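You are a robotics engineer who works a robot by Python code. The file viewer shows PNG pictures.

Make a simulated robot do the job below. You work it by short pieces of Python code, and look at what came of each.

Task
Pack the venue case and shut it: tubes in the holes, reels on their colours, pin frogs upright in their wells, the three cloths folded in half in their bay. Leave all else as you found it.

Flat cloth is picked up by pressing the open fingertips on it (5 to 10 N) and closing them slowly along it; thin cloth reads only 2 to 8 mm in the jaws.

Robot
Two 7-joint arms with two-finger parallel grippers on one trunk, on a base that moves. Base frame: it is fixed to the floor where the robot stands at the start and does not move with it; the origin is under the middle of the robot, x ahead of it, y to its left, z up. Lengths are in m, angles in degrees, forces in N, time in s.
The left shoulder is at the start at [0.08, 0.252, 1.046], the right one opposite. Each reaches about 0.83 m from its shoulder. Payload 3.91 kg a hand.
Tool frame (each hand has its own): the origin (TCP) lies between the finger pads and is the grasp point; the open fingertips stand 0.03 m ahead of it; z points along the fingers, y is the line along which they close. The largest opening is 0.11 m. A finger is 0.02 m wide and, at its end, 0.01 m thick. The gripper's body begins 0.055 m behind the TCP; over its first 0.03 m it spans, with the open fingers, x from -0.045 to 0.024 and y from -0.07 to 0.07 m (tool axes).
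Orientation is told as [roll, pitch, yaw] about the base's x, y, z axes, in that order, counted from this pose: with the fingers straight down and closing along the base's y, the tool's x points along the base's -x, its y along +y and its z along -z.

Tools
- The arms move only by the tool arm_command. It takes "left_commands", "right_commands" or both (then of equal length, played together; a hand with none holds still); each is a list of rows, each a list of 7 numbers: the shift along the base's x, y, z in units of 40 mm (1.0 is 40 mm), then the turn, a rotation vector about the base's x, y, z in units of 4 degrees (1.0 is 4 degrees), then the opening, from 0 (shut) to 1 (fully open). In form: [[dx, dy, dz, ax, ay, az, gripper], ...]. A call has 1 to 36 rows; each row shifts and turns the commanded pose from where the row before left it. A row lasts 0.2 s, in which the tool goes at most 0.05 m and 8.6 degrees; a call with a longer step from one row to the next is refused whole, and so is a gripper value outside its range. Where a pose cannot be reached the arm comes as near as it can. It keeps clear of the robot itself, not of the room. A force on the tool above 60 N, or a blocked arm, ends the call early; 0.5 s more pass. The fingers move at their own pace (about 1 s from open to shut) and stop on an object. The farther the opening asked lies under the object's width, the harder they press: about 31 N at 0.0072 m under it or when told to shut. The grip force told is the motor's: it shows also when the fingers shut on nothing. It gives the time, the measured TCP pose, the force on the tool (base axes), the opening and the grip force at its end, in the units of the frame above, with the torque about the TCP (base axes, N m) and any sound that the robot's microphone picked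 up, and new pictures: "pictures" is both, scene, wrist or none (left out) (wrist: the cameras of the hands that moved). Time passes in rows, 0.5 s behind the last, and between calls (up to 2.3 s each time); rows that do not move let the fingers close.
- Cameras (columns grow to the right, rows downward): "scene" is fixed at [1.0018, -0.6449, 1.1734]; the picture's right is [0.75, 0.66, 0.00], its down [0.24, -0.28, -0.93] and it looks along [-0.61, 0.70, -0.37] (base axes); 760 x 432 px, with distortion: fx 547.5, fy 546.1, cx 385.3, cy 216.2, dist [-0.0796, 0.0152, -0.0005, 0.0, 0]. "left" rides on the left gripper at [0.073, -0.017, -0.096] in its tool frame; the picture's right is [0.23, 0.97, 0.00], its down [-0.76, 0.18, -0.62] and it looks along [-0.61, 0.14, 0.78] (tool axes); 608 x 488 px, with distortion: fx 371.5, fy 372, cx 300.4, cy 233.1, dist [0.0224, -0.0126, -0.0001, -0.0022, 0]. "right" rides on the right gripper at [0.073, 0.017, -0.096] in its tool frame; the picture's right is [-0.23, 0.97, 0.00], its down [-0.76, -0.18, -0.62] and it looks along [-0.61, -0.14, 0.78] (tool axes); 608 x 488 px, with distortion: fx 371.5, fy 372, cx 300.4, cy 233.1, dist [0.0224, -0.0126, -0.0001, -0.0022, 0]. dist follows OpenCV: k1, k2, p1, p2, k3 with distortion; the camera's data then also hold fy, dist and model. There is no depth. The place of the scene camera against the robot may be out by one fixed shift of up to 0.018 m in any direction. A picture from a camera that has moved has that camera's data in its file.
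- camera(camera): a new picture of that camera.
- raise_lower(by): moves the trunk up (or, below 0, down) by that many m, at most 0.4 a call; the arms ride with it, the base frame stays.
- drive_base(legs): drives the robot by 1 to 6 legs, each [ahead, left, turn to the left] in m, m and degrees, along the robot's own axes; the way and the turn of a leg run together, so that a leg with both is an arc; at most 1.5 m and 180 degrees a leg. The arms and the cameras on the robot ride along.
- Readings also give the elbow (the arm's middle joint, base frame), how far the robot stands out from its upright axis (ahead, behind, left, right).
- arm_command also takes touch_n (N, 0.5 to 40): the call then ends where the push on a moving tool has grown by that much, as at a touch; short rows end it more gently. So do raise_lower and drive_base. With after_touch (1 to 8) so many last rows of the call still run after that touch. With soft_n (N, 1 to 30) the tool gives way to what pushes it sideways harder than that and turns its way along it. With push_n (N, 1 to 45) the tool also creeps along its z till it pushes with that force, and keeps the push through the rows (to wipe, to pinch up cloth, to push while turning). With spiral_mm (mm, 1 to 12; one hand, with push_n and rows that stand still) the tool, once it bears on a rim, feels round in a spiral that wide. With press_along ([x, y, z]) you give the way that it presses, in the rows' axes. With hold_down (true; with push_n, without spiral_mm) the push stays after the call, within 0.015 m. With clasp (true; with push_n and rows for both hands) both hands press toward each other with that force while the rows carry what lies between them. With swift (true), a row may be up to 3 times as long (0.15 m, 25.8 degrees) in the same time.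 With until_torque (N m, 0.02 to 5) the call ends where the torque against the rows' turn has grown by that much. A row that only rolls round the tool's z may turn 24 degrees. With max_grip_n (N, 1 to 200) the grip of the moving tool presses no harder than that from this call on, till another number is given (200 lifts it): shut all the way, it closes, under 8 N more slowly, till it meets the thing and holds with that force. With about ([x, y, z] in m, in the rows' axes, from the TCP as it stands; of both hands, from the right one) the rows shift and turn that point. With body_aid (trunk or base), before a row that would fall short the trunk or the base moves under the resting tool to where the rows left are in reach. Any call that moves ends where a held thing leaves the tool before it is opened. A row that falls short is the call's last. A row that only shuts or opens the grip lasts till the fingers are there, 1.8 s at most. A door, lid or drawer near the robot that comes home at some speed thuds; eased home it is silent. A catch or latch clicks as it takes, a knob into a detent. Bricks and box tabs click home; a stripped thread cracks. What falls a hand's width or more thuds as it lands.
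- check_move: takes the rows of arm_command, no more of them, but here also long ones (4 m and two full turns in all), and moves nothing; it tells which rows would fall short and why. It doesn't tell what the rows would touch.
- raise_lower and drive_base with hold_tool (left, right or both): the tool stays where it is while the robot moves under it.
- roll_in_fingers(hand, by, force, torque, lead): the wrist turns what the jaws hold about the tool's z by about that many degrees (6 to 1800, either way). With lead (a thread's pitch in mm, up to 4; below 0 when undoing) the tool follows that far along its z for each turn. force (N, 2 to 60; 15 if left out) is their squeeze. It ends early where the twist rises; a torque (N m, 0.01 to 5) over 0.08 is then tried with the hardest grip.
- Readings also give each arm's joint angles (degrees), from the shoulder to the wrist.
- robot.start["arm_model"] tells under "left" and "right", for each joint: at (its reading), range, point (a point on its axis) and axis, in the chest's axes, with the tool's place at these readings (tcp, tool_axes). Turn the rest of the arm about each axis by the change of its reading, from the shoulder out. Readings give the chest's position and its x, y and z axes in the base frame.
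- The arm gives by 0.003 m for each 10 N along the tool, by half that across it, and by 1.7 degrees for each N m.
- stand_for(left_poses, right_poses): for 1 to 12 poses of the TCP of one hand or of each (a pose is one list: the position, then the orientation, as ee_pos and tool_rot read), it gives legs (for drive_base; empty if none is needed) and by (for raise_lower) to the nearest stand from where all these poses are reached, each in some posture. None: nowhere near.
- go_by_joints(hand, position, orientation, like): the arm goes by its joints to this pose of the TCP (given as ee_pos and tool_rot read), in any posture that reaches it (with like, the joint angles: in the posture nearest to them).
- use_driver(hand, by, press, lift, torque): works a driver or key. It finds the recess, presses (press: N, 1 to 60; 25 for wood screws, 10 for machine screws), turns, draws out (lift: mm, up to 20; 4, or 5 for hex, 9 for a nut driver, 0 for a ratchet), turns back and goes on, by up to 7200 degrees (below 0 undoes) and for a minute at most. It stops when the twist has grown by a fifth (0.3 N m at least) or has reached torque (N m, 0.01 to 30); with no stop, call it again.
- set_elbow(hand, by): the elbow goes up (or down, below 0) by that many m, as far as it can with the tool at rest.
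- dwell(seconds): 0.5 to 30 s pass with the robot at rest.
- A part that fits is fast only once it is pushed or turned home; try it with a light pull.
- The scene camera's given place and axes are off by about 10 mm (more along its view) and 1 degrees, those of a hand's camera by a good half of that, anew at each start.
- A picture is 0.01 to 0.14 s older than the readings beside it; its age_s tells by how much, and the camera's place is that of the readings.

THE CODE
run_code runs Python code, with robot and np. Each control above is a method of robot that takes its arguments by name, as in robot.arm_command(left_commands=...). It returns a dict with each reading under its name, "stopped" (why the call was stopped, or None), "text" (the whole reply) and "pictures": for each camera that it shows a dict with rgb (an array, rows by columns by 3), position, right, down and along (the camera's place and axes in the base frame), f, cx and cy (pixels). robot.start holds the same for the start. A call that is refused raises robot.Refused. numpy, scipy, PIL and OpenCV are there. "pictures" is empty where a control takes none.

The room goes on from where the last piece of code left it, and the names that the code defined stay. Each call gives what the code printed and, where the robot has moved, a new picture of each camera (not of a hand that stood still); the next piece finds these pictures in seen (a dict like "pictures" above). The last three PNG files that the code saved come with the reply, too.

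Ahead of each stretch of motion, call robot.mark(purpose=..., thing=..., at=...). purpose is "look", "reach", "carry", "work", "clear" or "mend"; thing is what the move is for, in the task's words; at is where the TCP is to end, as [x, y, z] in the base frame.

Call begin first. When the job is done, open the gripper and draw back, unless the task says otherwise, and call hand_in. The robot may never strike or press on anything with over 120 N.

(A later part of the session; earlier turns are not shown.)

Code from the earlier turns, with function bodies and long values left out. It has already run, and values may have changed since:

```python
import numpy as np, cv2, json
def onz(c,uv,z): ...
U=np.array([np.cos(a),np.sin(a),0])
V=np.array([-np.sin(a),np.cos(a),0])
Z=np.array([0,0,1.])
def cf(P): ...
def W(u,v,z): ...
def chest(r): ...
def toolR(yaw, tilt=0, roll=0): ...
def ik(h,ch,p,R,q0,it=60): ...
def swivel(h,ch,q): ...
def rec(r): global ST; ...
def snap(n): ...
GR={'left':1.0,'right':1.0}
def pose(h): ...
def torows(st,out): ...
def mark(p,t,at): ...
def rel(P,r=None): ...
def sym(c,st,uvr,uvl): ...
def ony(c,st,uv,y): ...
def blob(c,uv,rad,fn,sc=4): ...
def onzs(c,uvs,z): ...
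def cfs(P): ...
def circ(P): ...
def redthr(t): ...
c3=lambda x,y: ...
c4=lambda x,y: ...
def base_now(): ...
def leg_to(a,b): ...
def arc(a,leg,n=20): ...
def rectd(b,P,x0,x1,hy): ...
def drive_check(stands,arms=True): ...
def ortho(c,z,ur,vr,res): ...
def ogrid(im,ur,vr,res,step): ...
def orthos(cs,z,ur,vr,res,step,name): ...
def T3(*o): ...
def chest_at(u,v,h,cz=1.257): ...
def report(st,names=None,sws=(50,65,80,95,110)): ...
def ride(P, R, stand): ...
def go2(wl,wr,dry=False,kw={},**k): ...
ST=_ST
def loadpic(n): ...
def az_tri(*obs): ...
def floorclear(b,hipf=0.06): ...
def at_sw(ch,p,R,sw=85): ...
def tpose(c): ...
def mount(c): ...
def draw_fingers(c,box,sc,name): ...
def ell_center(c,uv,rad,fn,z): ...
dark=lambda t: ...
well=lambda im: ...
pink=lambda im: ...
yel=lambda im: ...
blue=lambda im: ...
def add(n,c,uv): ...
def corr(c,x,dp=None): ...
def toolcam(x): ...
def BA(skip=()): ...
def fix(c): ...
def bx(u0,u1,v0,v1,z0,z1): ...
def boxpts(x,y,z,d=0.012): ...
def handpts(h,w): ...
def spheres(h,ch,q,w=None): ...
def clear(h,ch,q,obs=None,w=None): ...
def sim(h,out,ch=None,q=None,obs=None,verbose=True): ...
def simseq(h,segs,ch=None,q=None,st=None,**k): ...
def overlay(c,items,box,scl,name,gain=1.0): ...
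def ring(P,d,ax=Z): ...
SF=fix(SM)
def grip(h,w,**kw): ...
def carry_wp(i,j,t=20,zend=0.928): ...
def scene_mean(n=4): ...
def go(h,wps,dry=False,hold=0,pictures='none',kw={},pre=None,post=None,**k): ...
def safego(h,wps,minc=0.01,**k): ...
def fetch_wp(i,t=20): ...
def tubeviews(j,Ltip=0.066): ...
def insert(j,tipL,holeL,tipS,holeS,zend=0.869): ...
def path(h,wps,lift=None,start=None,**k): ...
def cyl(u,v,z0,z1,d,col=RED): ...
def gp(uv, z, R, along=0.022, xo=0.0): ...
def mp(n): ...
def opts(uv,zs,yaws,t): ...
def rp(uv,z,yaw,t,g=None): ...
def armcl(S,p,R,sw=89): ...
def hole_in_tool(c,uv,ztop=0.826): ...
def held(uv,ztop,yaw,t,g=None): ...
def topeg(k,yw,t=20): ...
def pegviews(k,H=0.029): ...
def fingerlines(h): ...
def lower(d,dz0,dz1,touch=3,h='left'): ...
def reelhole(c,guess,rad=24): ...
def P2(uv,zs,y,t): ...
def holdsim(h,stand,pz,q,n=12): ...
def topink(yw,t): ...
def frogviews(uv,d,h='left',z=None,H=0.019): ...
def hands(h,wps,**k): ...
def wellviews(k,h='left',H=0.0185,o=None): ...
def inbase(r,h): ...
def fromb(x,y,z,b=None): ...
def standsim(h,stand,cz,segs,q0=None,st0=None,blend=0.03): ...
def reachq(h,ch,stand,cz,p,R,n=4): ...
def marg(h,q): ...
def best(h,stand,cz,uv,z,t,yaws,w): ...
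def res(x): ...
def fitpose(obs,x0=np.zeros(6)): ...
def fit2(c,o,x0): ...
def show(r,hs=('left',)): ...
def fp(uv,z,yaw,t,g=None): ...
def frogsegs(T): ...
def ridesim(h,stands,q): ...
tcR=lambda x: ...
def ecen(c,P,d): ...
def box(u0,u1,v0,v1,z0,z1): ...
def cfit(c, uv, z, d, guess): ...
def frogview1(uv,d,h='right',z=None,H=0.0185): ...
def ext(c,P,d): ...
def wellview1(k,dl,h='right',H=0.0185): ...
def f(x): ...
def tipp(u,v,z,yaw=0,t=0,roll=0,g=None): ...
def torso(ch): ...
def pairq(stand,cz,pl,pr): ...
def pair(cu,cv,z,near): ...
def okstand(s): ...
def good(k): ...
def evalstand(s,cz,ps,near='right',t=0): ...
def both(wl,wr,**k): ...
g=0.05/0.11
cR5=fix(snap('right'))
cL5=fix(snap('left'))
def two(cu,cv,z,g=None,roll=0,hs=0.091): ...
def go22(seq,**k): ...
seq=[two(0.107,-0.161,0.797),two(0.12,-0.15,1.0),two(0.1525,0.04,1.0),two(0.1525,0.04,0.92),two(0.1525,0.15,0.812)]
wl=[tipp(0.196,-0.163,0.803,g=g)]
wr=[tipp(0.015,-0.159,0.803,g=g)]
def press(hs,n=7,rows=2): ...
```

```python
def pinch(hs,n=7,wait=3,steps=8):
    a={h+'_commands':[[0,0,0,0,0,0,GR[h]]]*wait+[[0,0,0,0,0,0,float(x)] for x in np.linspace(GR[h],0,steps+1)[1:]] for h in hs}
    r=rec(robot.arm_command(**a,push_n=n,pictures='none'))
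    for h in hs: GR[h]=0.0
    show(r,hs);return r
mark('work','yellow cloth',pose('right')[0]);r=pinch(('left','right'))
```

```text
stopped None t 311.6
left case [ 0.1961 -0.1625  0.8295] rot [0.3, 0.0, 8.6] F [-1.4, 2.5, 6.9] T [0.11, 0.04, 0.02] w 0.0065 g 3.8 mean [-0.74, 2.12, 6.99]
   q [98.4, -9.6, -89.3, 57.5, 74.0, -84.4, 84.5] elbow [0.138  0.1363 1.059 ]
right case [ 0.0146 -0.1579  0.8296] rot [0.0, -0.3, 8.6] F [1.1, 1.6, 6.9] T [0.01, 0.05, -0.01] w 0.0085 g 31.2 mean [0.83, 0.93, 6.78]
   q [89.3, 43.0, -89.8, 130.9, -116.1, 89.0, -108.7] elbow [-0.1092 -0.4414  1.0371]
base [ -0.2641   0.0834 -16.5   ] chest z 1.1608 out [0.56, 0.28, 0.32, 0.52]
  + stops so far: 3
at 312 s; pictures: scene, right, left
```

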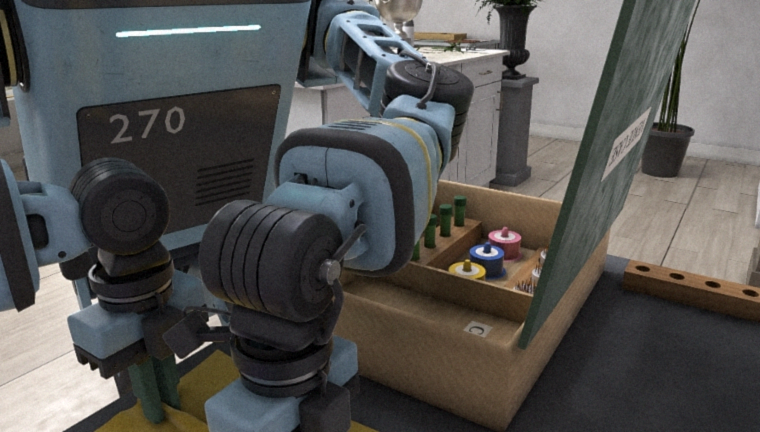

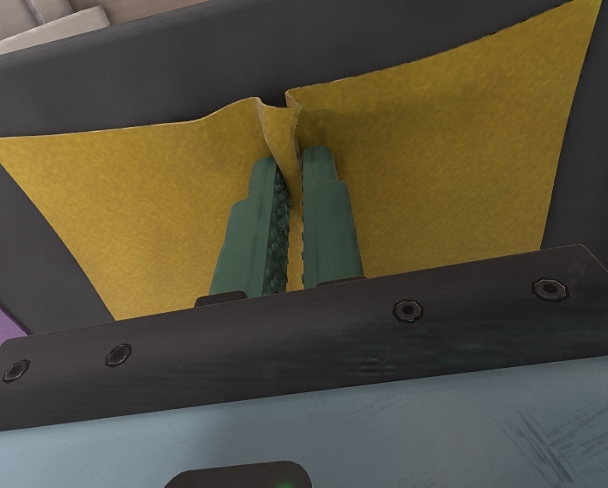

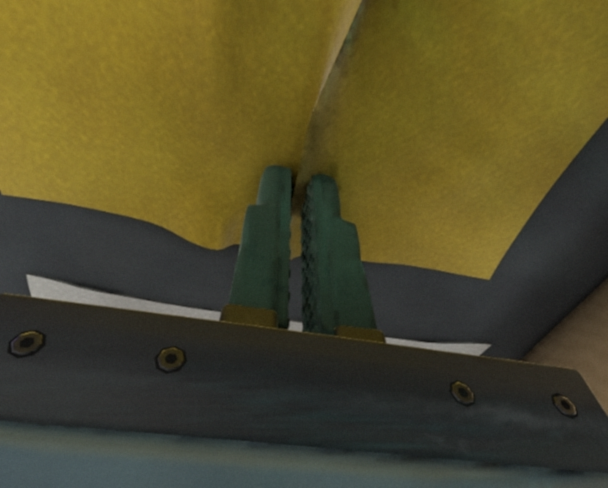

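```python
r=rec(robot.dwell(seconds=0.5));show(r,('left','right'))
c=fix(snap('left'));c2=fix(snap('right'))
overlay(c,[],(150,0,450,330),3,'l0.png',1.7);overlay(c2,[],(150,40,450,330),3,'r0.png',1.5)
orthos([c2,c],0.798,(-0.08,0.3),(-0.36,0.02),0.0006,0.05,'a.png')
```

```text
stopped None t 312.1
left case [ 0.1961 -0.1625  0.8295] rot [0.3, 0.0, 8.6] F [-1.4, 2.6, 7.1] T [0.1, 0.03, 0.02] w 0.0065 g 3.5 mean [-1.35, 2.57, 7.08]
   q [98.4, -9.6, -89.3, 57.5, 74.0, -84.4, 84.5] elbow [0.138  0.1363 1.059 ]
right case [ 0.0146 -0.1579  0.8296] rot [0.0, -0.3, 8.6] F [1.1, 1.8, 6.8] T [-0.02, 0.05, -0.01] w 0.0085 g 31.2 mean [1.18, 1.78, 6.84]
   q [89.3, 43.0, -89.8, 130.9, -116.1, 89.0, -108.7] elbow [-0.1092 -0.4414  1.0371]
base [ -0.2641   0.0834 -16.5   ] chest z 1.1608 out [0.56, 0.28, 0.32, 0.52]
  + stops so far: 3
code24:7: RuntimeWarning: overflow encountered in cast
  return cv2.remap(c['rgb'],px.reshape(uu.shape).astype(np.float32),py.reshape(uu.shape).astype(np.float32),cv2.INTER_CUBIC)
at 312 s; pictures: scene, l0.png, r0.png, a.png
```

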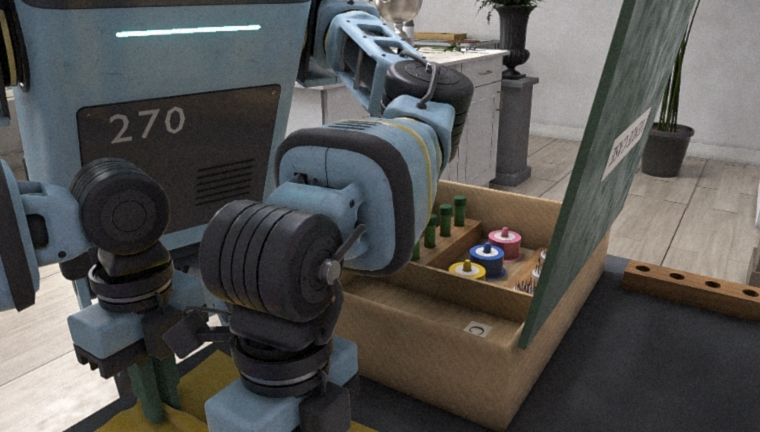

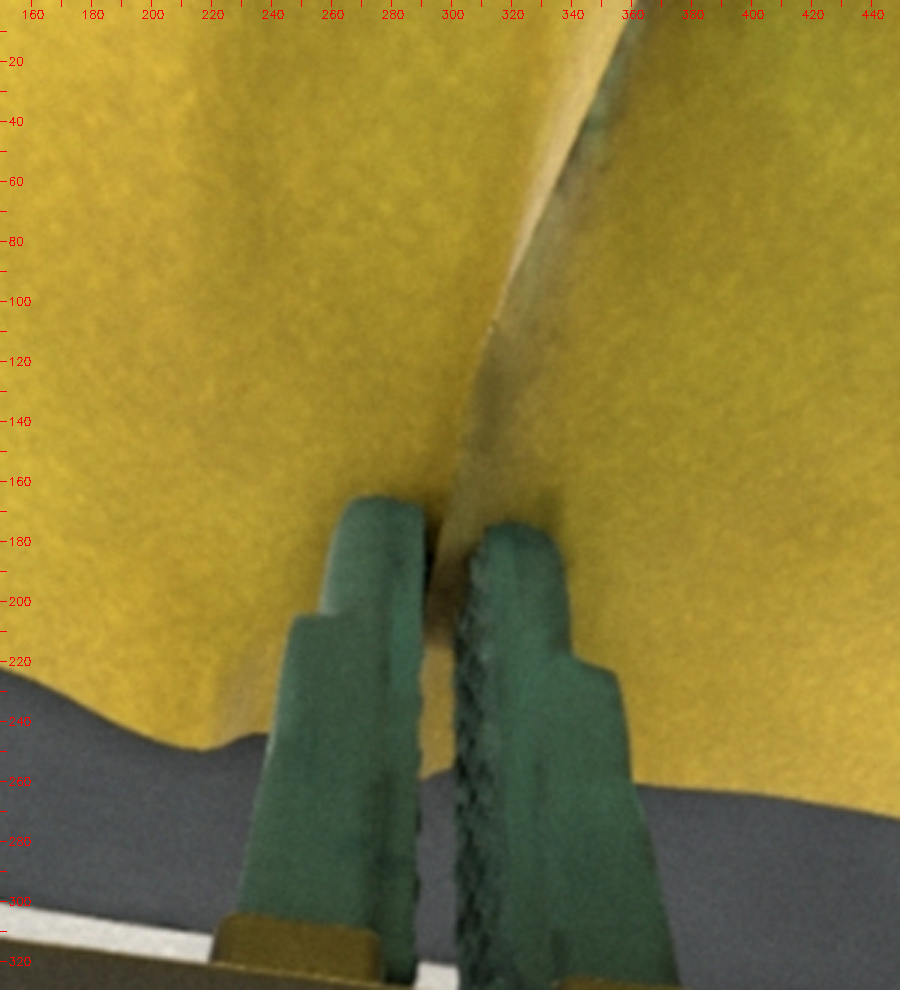

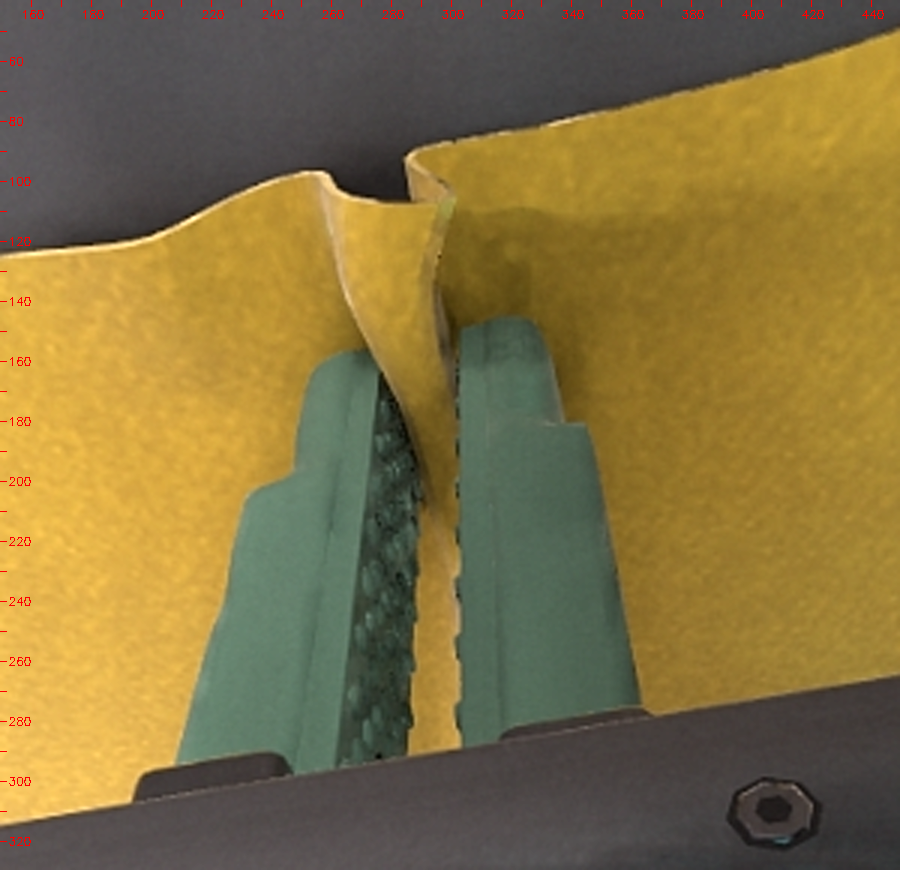

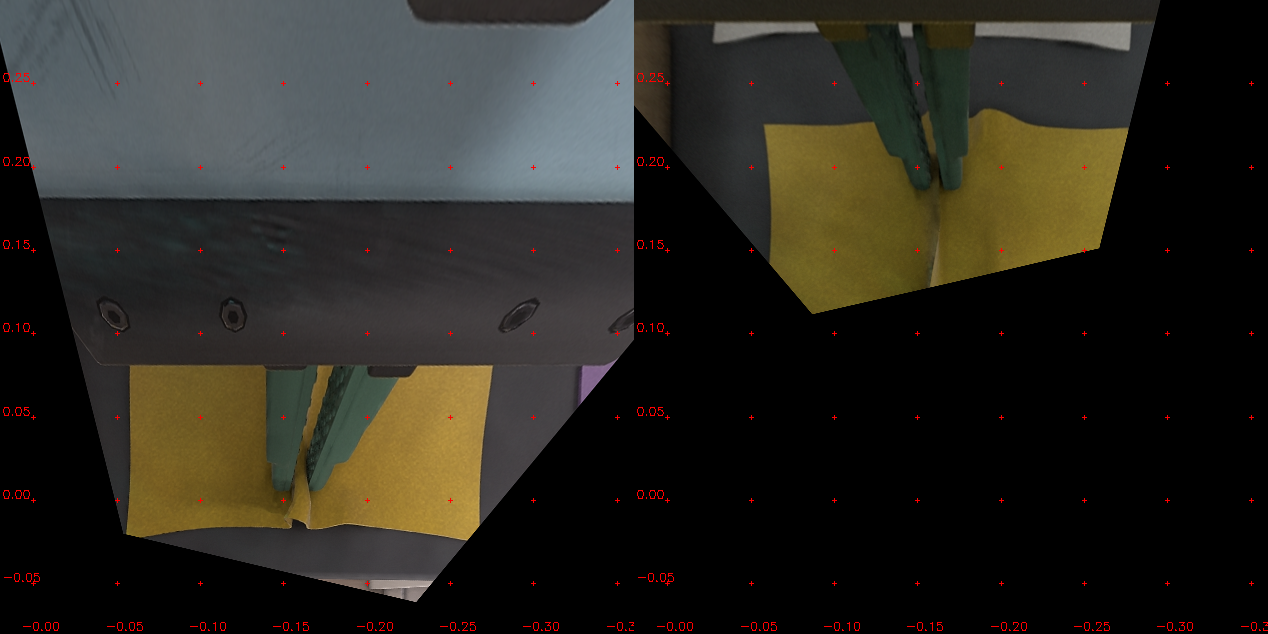

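```python
r=grip('left',0.0,max_grip_n=200)
c=fix(snap('left'));overlay(c,[],(150,0,450,330),3,'l0.png',1.7)
```

```text
stopped None t 312.4
left case [ 0.1961 -0.1625  0.8295] rot [0.3, 0.0, 8.6] F [-1.3, 2.6, 7.2] T [0.1, 0.04, 0.02] w 0.0065 g 4.0 mean [-1.35, 2.57, 7.08]
   q [98.4, -9.6, -89.3, 57.5, 74.0, -84.4, 84.5] elbow [0.138  0.1363 1.059 ]
base [ -0.2641   0.0834 -16.5   ] chest z 1.1608 out [0.56, 0.28, 0.32, 0.52]
  + stops so far: 3
at 312 s; pictures: scene, l0.png
```

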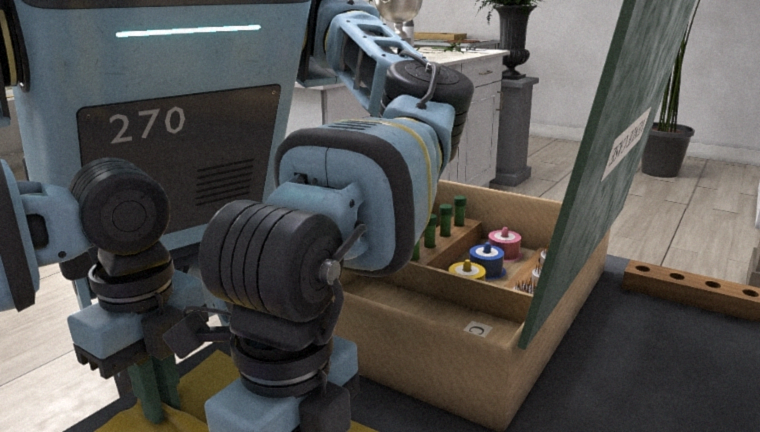

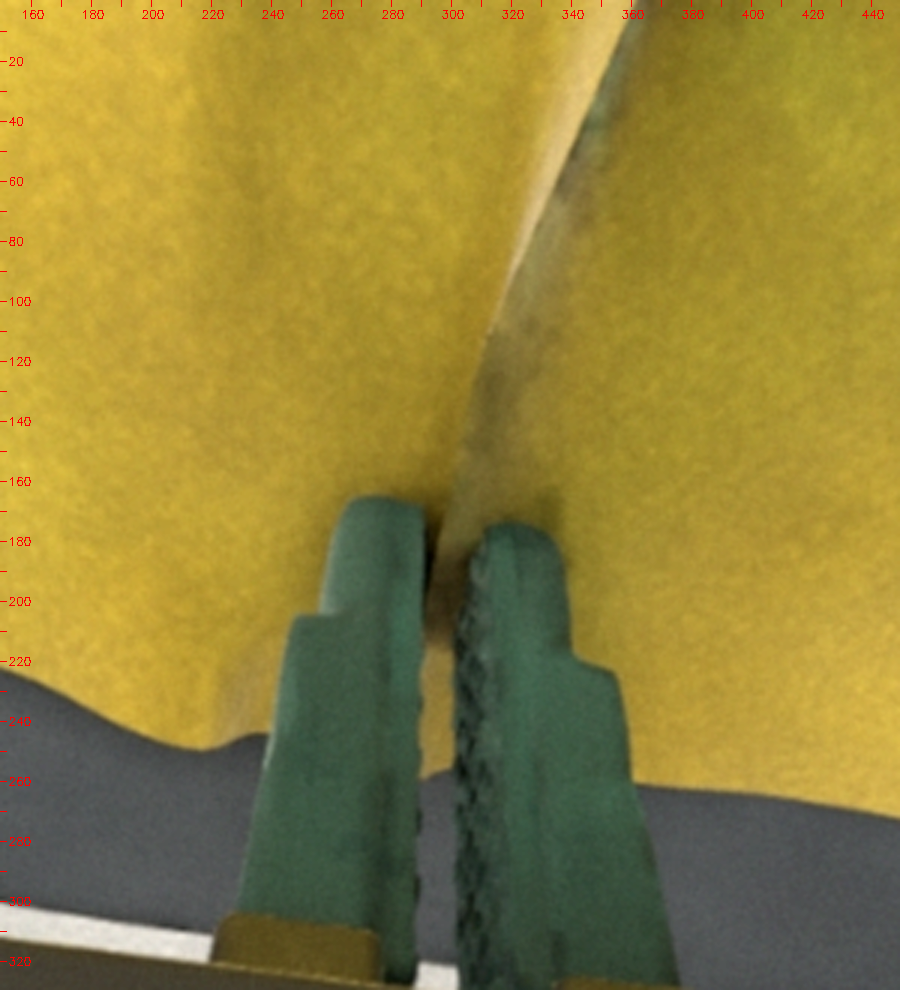

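```python
print(r['text'])
r=rec(robot.arm_command(left_commands=[[0,0,0,0,0,0,0.004/0.11],[0,0,0,0,0,0,0],[0,0,0,0,0,0,0]],pictures='none'));show(r,('left',))
c=fix(snap('left'));overlay(c,[],(150,0,450,330),3,'l0.png',1.7)
```

```text
time_s: 312.4
left_ee_pos: [0.7387, -0.444, 0.8295]
left_tool_rot: [0.3, 0.0, 8.6]
left_wrist_force: [-1.3, 2.6, 7.2]
left_mean force: [-1.35, 2.57, 7.08]
left_ft_torque: [0.1, 0.04, 0.02]
left_grip_width: 0.0065
left_finger_force: 4.0
left_joint angles: [98.4, -9.6, -89.3, 57.5, 74.0, -84.4, 84.5]
left_elbow: [0.637, -0.1571, 1.059]
right_ee_pos: [0.5585, -0.4663, 0.8296]
right_tool_rot: [0.0, -0.3, 8.6]
right_wrist_force: [1.0, 1.8, 6.8]
right_mean force: [1.15, 1.81, 6.84]
right_ft_torque: [-0.01, 0.04, -0.01]
right_grip_width: 0.0085
right_finger_force: 31.3
right_joint angles: [89.3, 43.0, -89.8, 130.9, -116.1, 89.0, -108.7]
right_elbow: [0.4779, -0.765, 1.0371]
left joints allow a turn about the tool's z of: [250.0, -90.0]
trunk travel left (down, up): [-0.415, 0.099]
robot x, y, heading: [0.2472, -0.2688, -8.0]
stands out: [0.56, 0.28, 0.32, 0.52]
chest position: [0.2888, -0.2755, 1.1608]
chest axes: [[0.8956, -0.1281, -0.4261], [0.1413, 0.99, -0.0005], [0.4219, -0.0597, 0.9047]]
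stops so far: 3
stopped None t 314.1
left case [ 0.1961 -0.1626  0.8296] rot [0.2, -0.1, 8.6] F [0.7, -0.4, 2.4] T [0.01, 0.02, 0.02] w 0.002 g 31.0 mean [0.49, -0.12, 2.05]
   q [98.4, -9.5, -89.2, 57.8, 73.9, -84.4, 84.7] elbow [0.1391 0.137  1.059 ]
base [ -0.2641   0.0834 -16.5   ] chest z 1.1608 out [0.56, 0.28, 0.32, 0.52]
  + stops so far: 3
at 314 s; pictures: scene, left, l0.png
```

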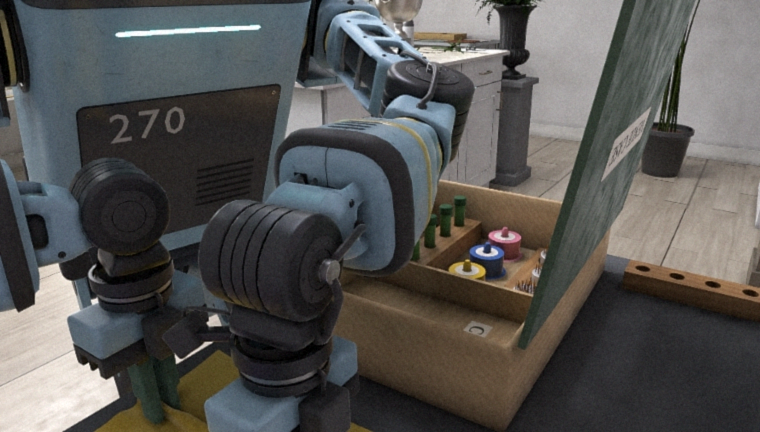

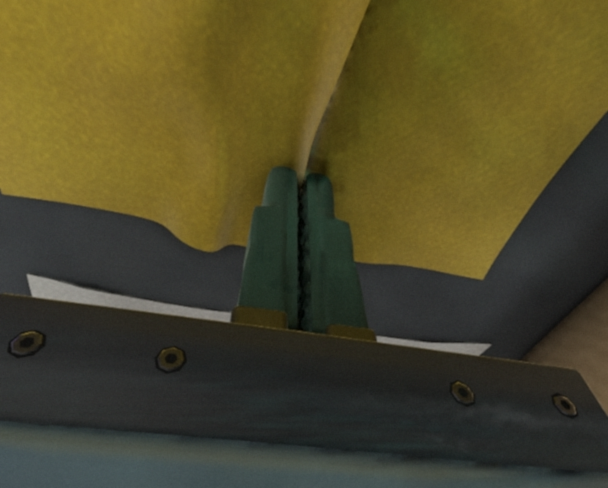

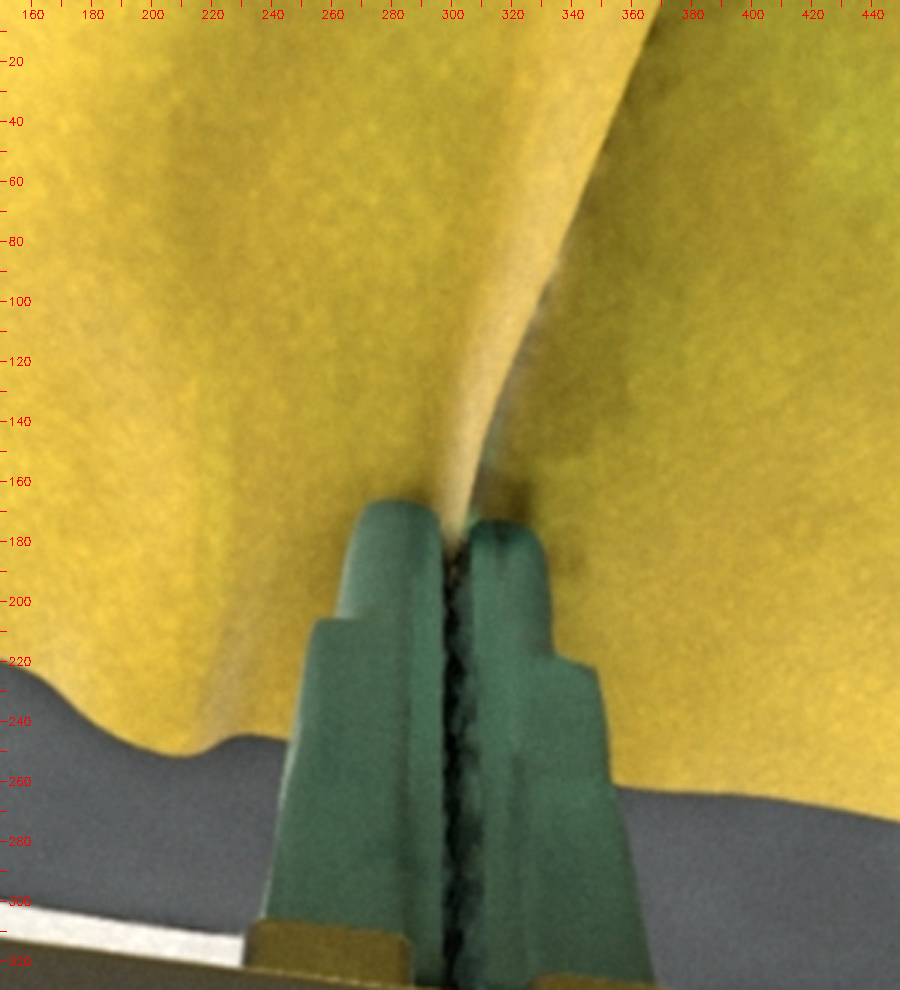

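```python
pl,Rl=pose('left');pr,Rr_=pose('right');print(np.linalg.norm(pl-pr))
def shift2(ds,g=None,**k):
    pl,Rl=pose('left');pr,Rr_=pose('right');D=[d[0]*U+d[1]*V+d[2]*Z for d in ds]
    return go2([(pl+d,Rl,g) for d in D],[(pr+d,Rr_,g) for d in D],**k)
mark('carry','yellow cloth',pr+Z*0.16)
r=shift2([(0,0,0.06),(0.012,0.0,0.16)],vmax=0.022,blend=0.02)
```

```text
0.18147534267773133
stopped None t 316.3
left case [ 0.2085 -0.1635  0.9876] rot [0.0, 0.2, 8.5] F [0.2, 0.4, 0.4] T [-0.05, 0.06, 0.0] w 0.002 g 31.3 mean None
   q [111.9, -8.6, -79.4, 61.0, 81.8, -98.1, 85.4] elbow [0.1543 0.1382 1.139 ]
right case [ 0.0264 -0.1583  0.9865] rot [-0.1, -0.2, 8.6] F [0.3, 0.2, -0.2] T [-0.05, 0.03, -0.01] w 0.0085 g 30.6 mean None
   q [105.3, 41.1, -74.4, 134.2, -89.3, 101.7, -104.6] elbow [-0.0789 -0.4419  1.1141]
base [ -0.2641   0.0834 -16.5   ] chest z 1.1613 out [0.57, 0.28, 0.32, 0.52]
  + stops so far: 3
at 317 s; pictures: scene, right, left
```

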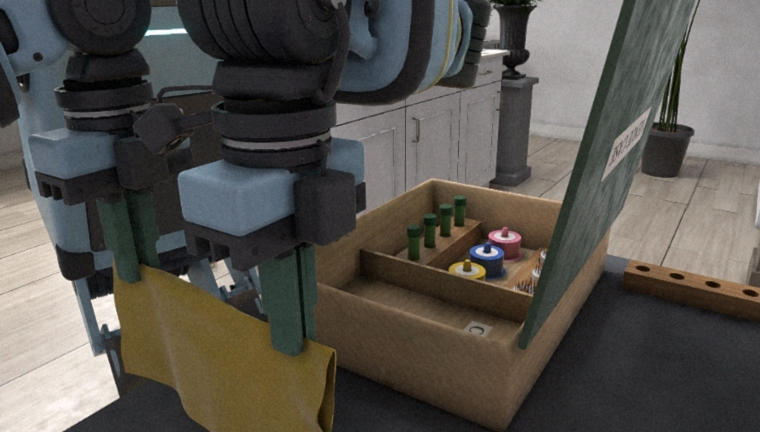

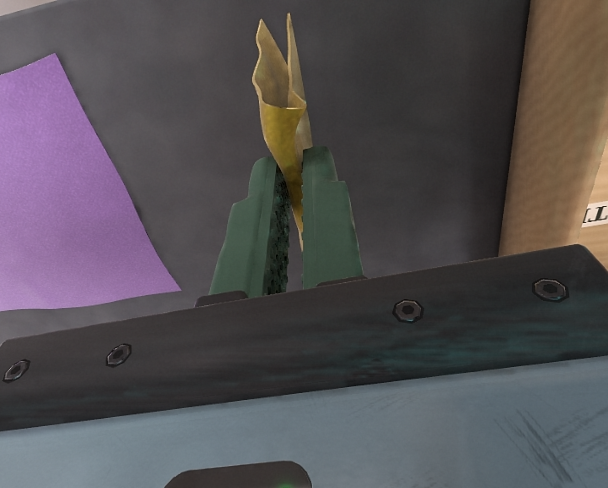

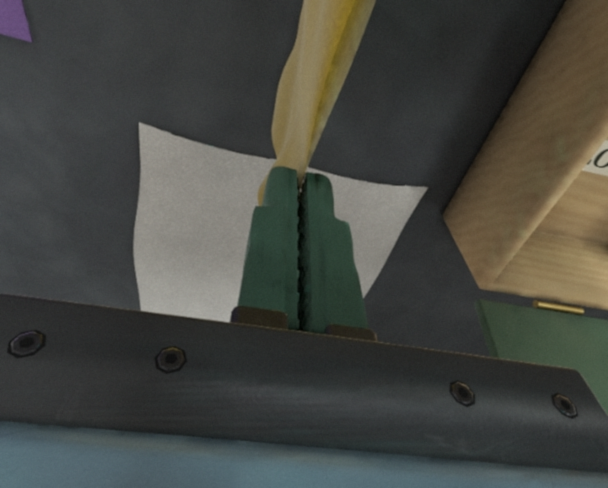

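```python
cR6=fix(snap('right'));cL6=fix(snap('left'));cS6=scene_mean(4)
def onv(c,uv,v):
    o=np.array(c['position']);P=onz(c,uv,o[2]-0.2);a,b_=cf(o),cf(P);return a+(b_-a)*(v-a[1])/(b_[1]-a[1])
for uv in ((124,373),(113,270),(336,349),(176,392),(190,420)): print(uv,onv(SF,uv,-0.163).round(3))
orthos([cR6,cL6],0.798,(-0.08,0.56),(-0.6,0.02),0.0008,0.05,'a.png')
```

```text
(124, 373) [-0.02  -0.163  0.835]
(113, 270) [ 0.002 -0.163  0.953]
(336, 349) [ 0.247 -0.163  0.967]
(176, 392) [ 0.064 -0.163  0.851]
(190, 420) [ 0.077 -0.163  0.826]
at 318 s; pictures: a.png
```

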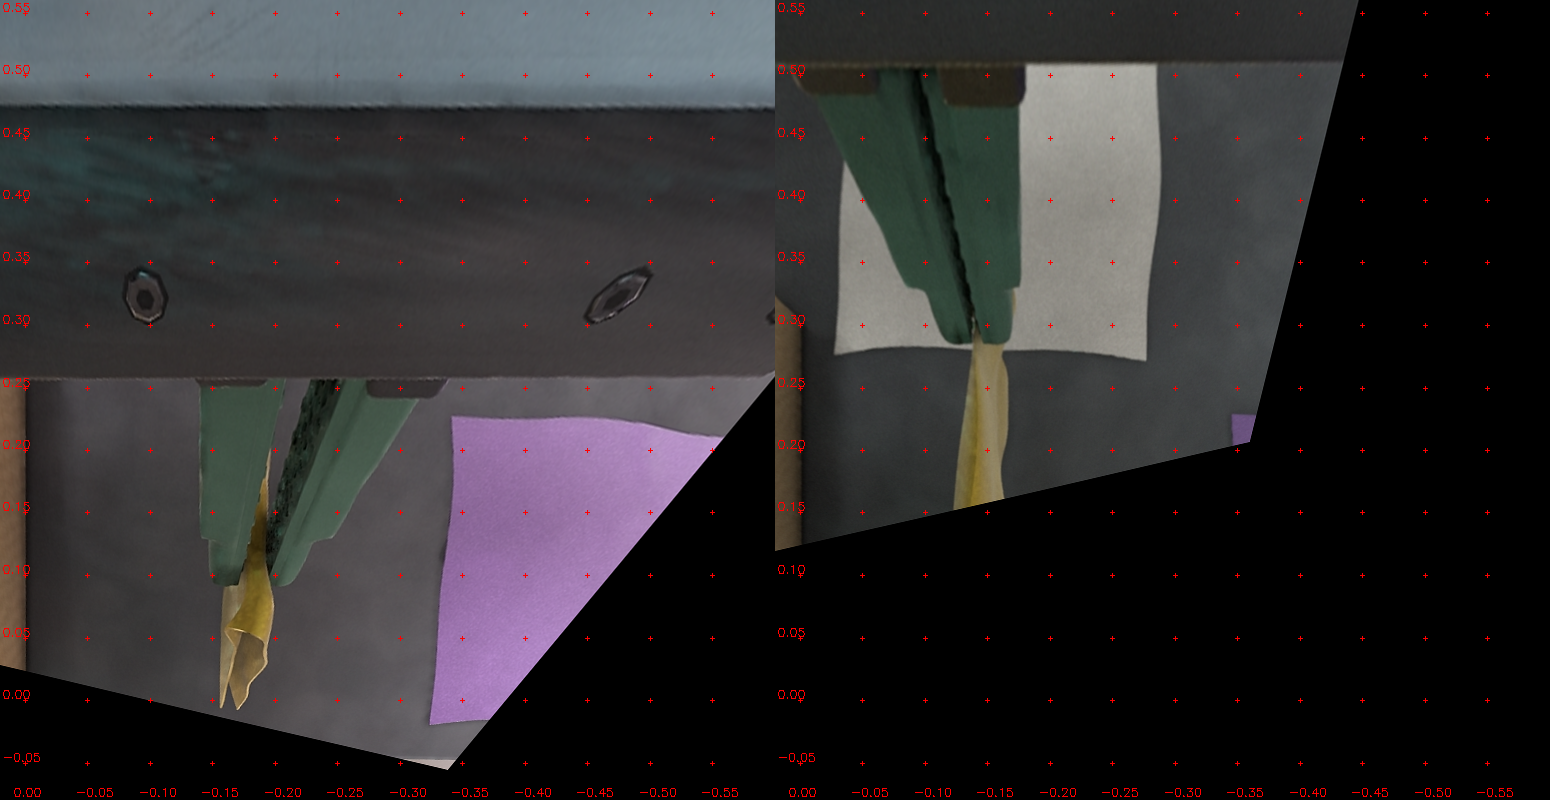

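```python
HSP=np.linalg.norm((pose('left')[0]-pose('right')[0])[:2])/2;print(HSP)
def two(cu,cv,z,g=None,roll=0,hs=None,dv=0.0): hs=hs or HSP;return tipp(cu+hs,cv+dv,z,0,0,roll,g),tipp(cu-hs,cv-dv,z,0,0,roll,g)
seq=[two(0.14,-0.09,1.022,dv=-0.002),two(0.153,0.042,1.022,dv=-0.001),two(0.153,0.04,0.975),two(0.153,0.03,0.94)]
go22(seq,dry=True,blend=0.025,vmax=0.028)
mark('carry','yellow cloth',seq[-1][1][0]);r=go22(seq,blend=0.025,vmax=0.028)
```

```text
0.09110440439407963
sim ok True lid,case,tab,wall,other [0.038 0.051 0.143 0.298 0.158 0.321 0.221] at [12 12 12  9 12 12  0] of 13 q [ 106.   26.  -76.   97.   83. -100.   87.] sw 103
sim ok True lid,case,tab,wall,other [0.217 0.051 0.143 0.502 0.158 0.142 0.311] at [12 12 12  9 12  0  7] of 13 q [109.   6. -84. 114. -93.  98. -89.] sw 98
13 every row is in reach
stopped None t 321.5
left case [0.2439 0.0307 0.9695] rot [-0.1, -0.1, 8.5] F [0.1, 0.0, 0.6] T [0.0, 0.07, 0.01] w 0.002 g 31.5 mean None
   q [111.5, 26.7, -84.2, 97.5, 87.3, -94.4, 87.1] elbow [0.1981 0.3356 1.1371]
right case [0.062  0.0301 0.9704] rot [0.2, 0.0, 8.5] F [0.5, 0.1, 0.0] T [-0.03, 0.04, -0.01] w 0.0085 g 30.8 mean None
   q [114.9, 6.3, -88.5, 114.4, -89.7, 91.2, -88.6] elbow [ 0.0395 -0.2785  1.1519]
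base [ -0.2641   0.0834 -16.5   ] chest z 1.162 out [0.55, 0.28, 0.44, 0.32]
  + stops so far: 3
at 322 s; pictures: scene, right, left
```

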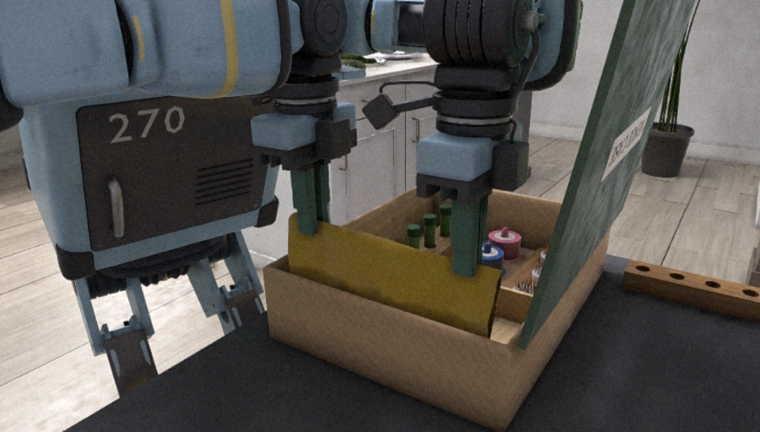

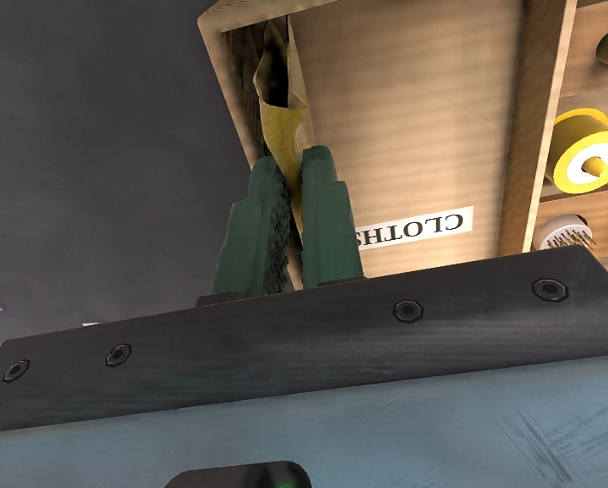

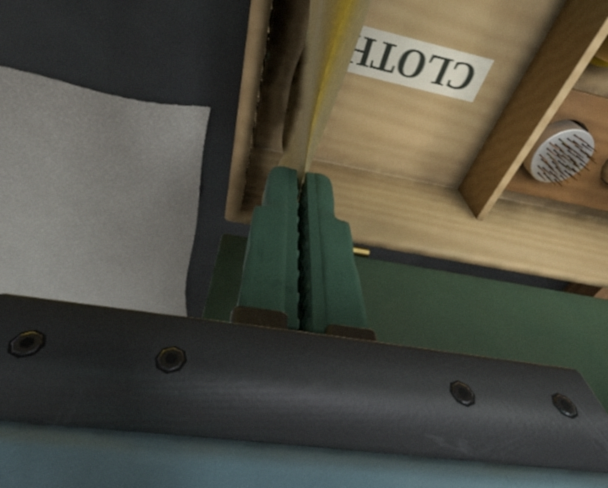

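```python
seq=[two(0.153,0.034,0.922),two(0.153,0.06,0.89),two(0.153,0.134,0.818)]
go22(seq,dry=True,blend=0.01,vmax=0.016)
mark('carry','yellow cloth',seq[-1][1][0]);r=go22(seq,blend=0.01,vmax=0.016)
cR7=fix(snap('right'));cL7=fix(snap('left'))
orthos([cR7,cL7,dict(SF,rgb=scene_mean(3)['rgb'])],0.807,(-0.02,0.32),(-0.02,0.22),0.0005,0.05,'a.png')
```

```text
sim ok True lid,case,tab,wall,other [0.017 0.015 0.021 0.298 0.017 0.293 0.358] at [11 11 11  3 11 11  0] of 12 q [100.  43. -91. 107.  76. -83.  81.] sw 92
sim ok True lid,case,tab,wall,other [0.197 0.024 0.021 0.484 0.017 0.242 0.312] at [11  2 11 11 11 11  0] of 12 q [ 103.  -12. -101.   96. -102.   83.  -87.] sw 93
12 every row is in reach
stopped None t 324.8
left case [0.2446 0.1337 0.8487] rot [0.1, -0.2, 8.5] F [-0.4, 0.3, 0.4] T [-0.06, 0.06, 0.0] w 0.002 g 30.6 mean None
   q [101.0, 42.9, -91.6, 106.7, 76.4, -82.3, 81.5] elbow [0.1697 0.429  1.0869]
right case [0.0629 0.1337 0.8481] rot [-0.1, 0.3, 8.6] F [0.6, 0.3, 0.0] T [-0.05, 0.01, 0.0] w 0.0085 g 31.3 mean None
   q [103.3, -12.0, -100.7, 95.3, -102.2, 83.2, -87.5] elbow [ 0.0482 -0.1717  1.081 ]
base [ -0.2641   0.0834 -16.5   ] chest z 1.1611 out [0.52, 0.28, 0.52, 0.32]
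  + stops so far: 3
at 325 s; pictures: scene, right, left, a.png
```

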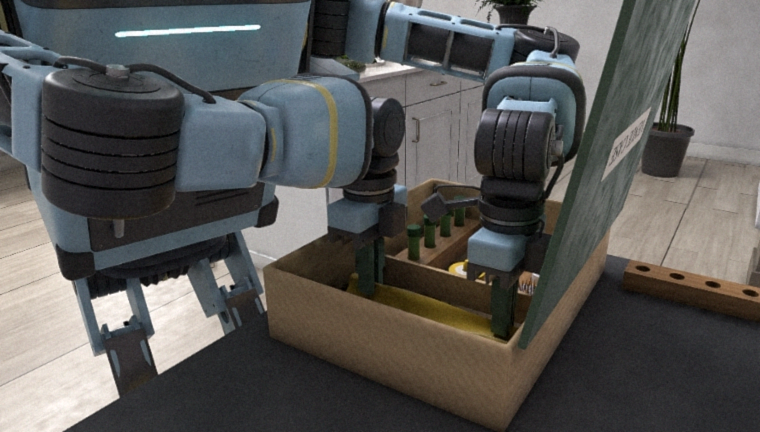

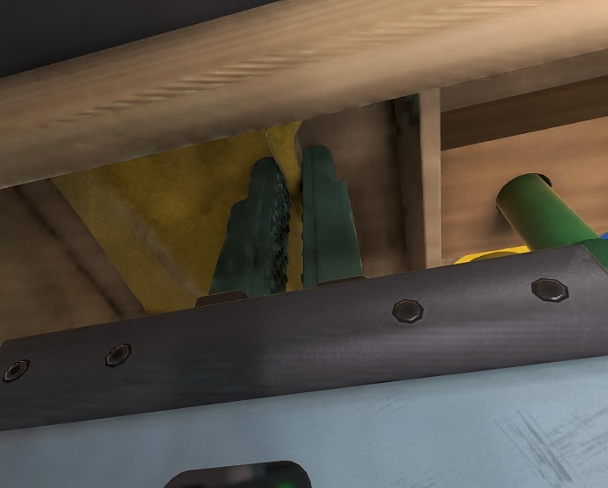

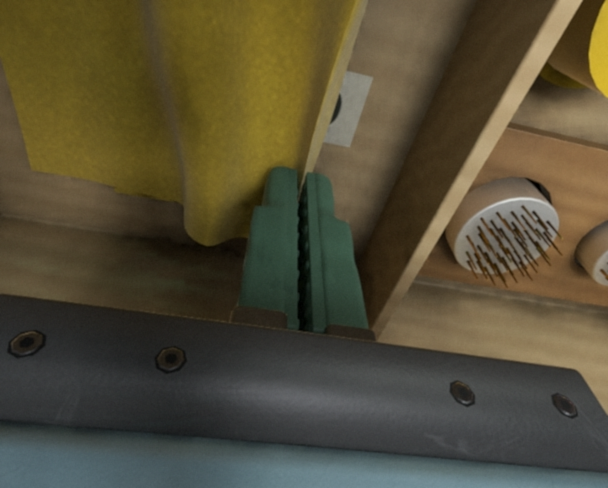

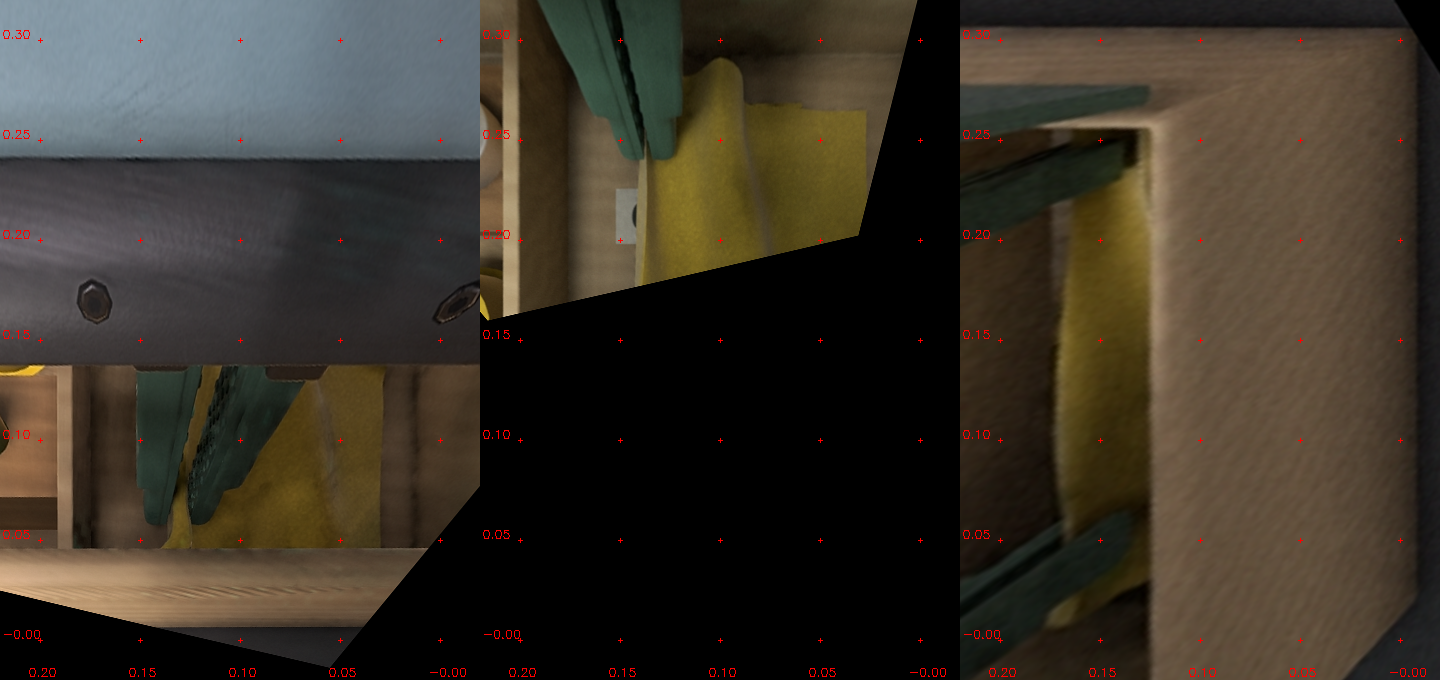

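```python
mark('carry','yellow cloth',two(0.153,0.144,0.814)[1][0]);r=go22([two(0.153,0.144,0.814)],vmax=0.008)
mark('clear','yellow cloth',two(0.153,0.14,0.95)[1][0])
def release2(w,rise):
    g=w/0.11;rows=[[0,0,0,0,0,0,g]]+[[0,0,d/0.04,0,0,0,g] for d in rise]
    r=rec(robot.arm_command(left_commands=rows,right_commands=rows,pictures='none'));GR['left']=GR['right']=g;show(r,('left','right'));return r
r=release2(0.022,[0.008,0.015,0.025,0.03,0.03,0.02])
def bayview(z=0.808):
    a,b_=fix(snap('right')),fix(snap('left'));orthos([a,b_,dict(SF,rgb=scene_mean(3)['rgb'])],z,(-0.02,0.32),(-0.02,0.22),0.0005,0.05,'a.png');return a,b_
cR8,cL8=bayview()
```

```text
stopped None t 325.9
left case [0.2436 0.1447 0.8438] rot [-0.1, 0.1, 8.6] F [-0.1, 0.9, 2.1] T [0.06, 0.06, 0.01] w 0.002 g 31.1 mean None
   q [100.3, 44.6, -91.6, 107.3, 76.3, -81.6, 80.5] elbow [0.165  0.4387 1.085 ]
right case [0.0616 0.1447 0.8439] rot [0.2, -0.2, 8.5] F [1.1, 0.0, 0.0] T [-0.01, 0.03, -0.01] w 0.0085 g 31.2 mean None
   q [102.7, -13.8, -101.2, 93.8, -103.0, 82.7, -87.0] elbow [ 0.0471 -0.1614  1.079 ]
base [ -0.2641   0.0835 -16.5   ] chest z 1.1611 out [0.52, 0.28, 0.53, 0.32]
  + stops so far: 3
stopped None t 332.6
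left case [0.2437 0.1447 0.9717] rot [0.0, 0.0, 8.6] F [0.6, 0.0, 0.3] T [0.0, 0.08, 0.01] w 0.022 g 0.1 mean None
   q [111.5, 46.0, -83.9, 111.3, 88.9, -94.1, 81.9] elbow [0.1708 0.4439 1.1399]
right case [0.0609 0.1442 0.9719] rot [0.2, -0.2, 8.5] F [0.2, 0.4, -0.4] T [-0.06, 0.03, 0.01] w 0.0225 g 0.0 mean None
   q [113.6, -13.5, -87.4, 98.0, -91.4, 92.9, -85.3] elbow [ 0.0556 -0.1646  1.146 ]
base [ -0.2641   0.0834 -16.5   ] chest z 1.1618 out [0.52, 0.28, 0.54, 0.32]
  + stops so far: 3
at 333 s; pictures: scene, right, left, a.png
```

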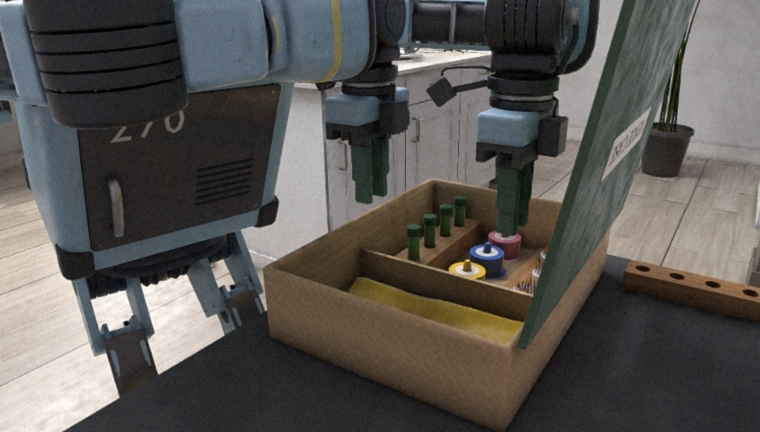

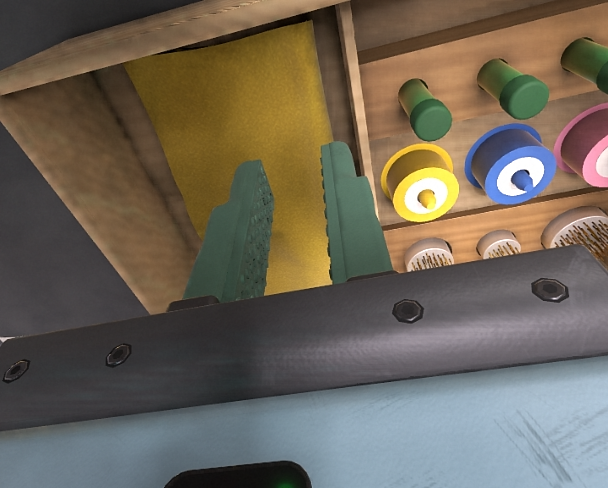

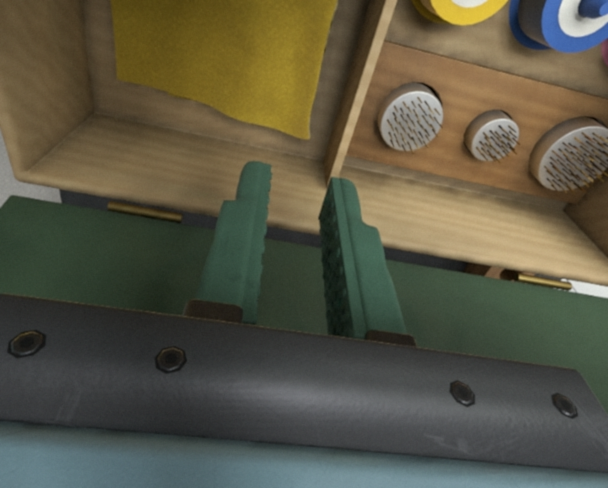

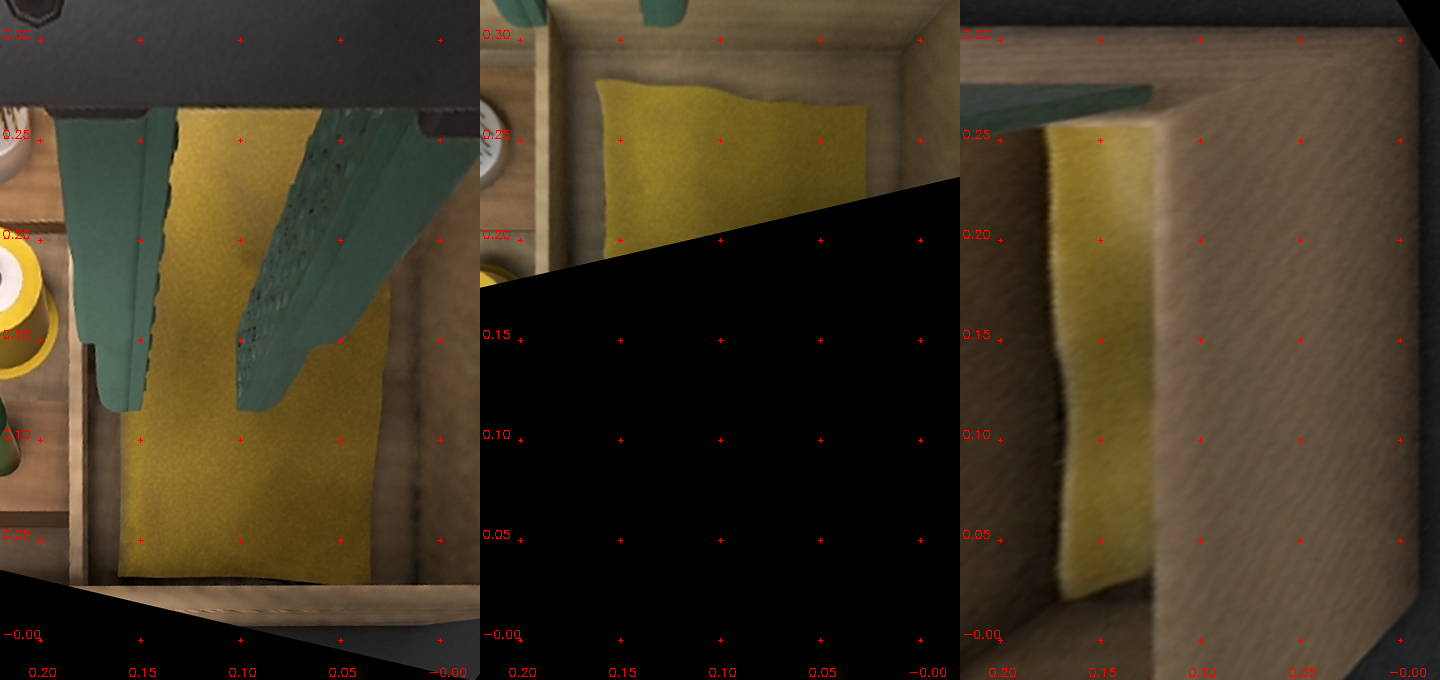

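```python
g=0.05/0.11
wr=[(W(0.09,-0.04,0.965),toolR(0,0),g),(W(0.27,-0.15,0.92),toolR(0,0),g),tipp(0.311,-0.154,0.835,g=g)]
ok,m=go('right',wr,dry=True,blend=0.05);hands('right',wr,blend=0.05)
if ok and m.min()>0.015:
    mark('reach','white cloth',wr[-1][0]);r=go('right',wr,blend=0.05)
    c=fix(snap('right'));orthos([c],0.798,(0.2,0.56),(-0.34,0.02),0.0005,0.05,'a.png')
```

```text
sim ok True lid,case,tab,wall,other [0.078 0.043 0.038 0.293 0.083 0.224 0.191] at [10  5 13 13  0  7 13] of 14 q [ 106.    7.  -91.   54.  -97.   83. -149.] sw 92
14 rows every row is in reach
hands apart 0.027 1
stopped None t 335.7
right case [ 0.3108 -0.1546  0.8638] rot [-0.2, 0.2, 8.6] F [0.3, 0.3, -0.1] T [-0.05, 0.04, 0.0] w 0.0505 g 0.0 mean None
   q [105.1, 7.2, -90.2, 53.6, -97.3, 83.2, -149.8] elbow [ 0.0331 -0.2817  1.0949]
base [ -0.2641   0.0834 -16.5   ] chest z 1.1619 out [0.67, 0.28, 0.54, 0.33]
  + stops so far: 3
at 336 s; pictures: scene, right, a.png
```

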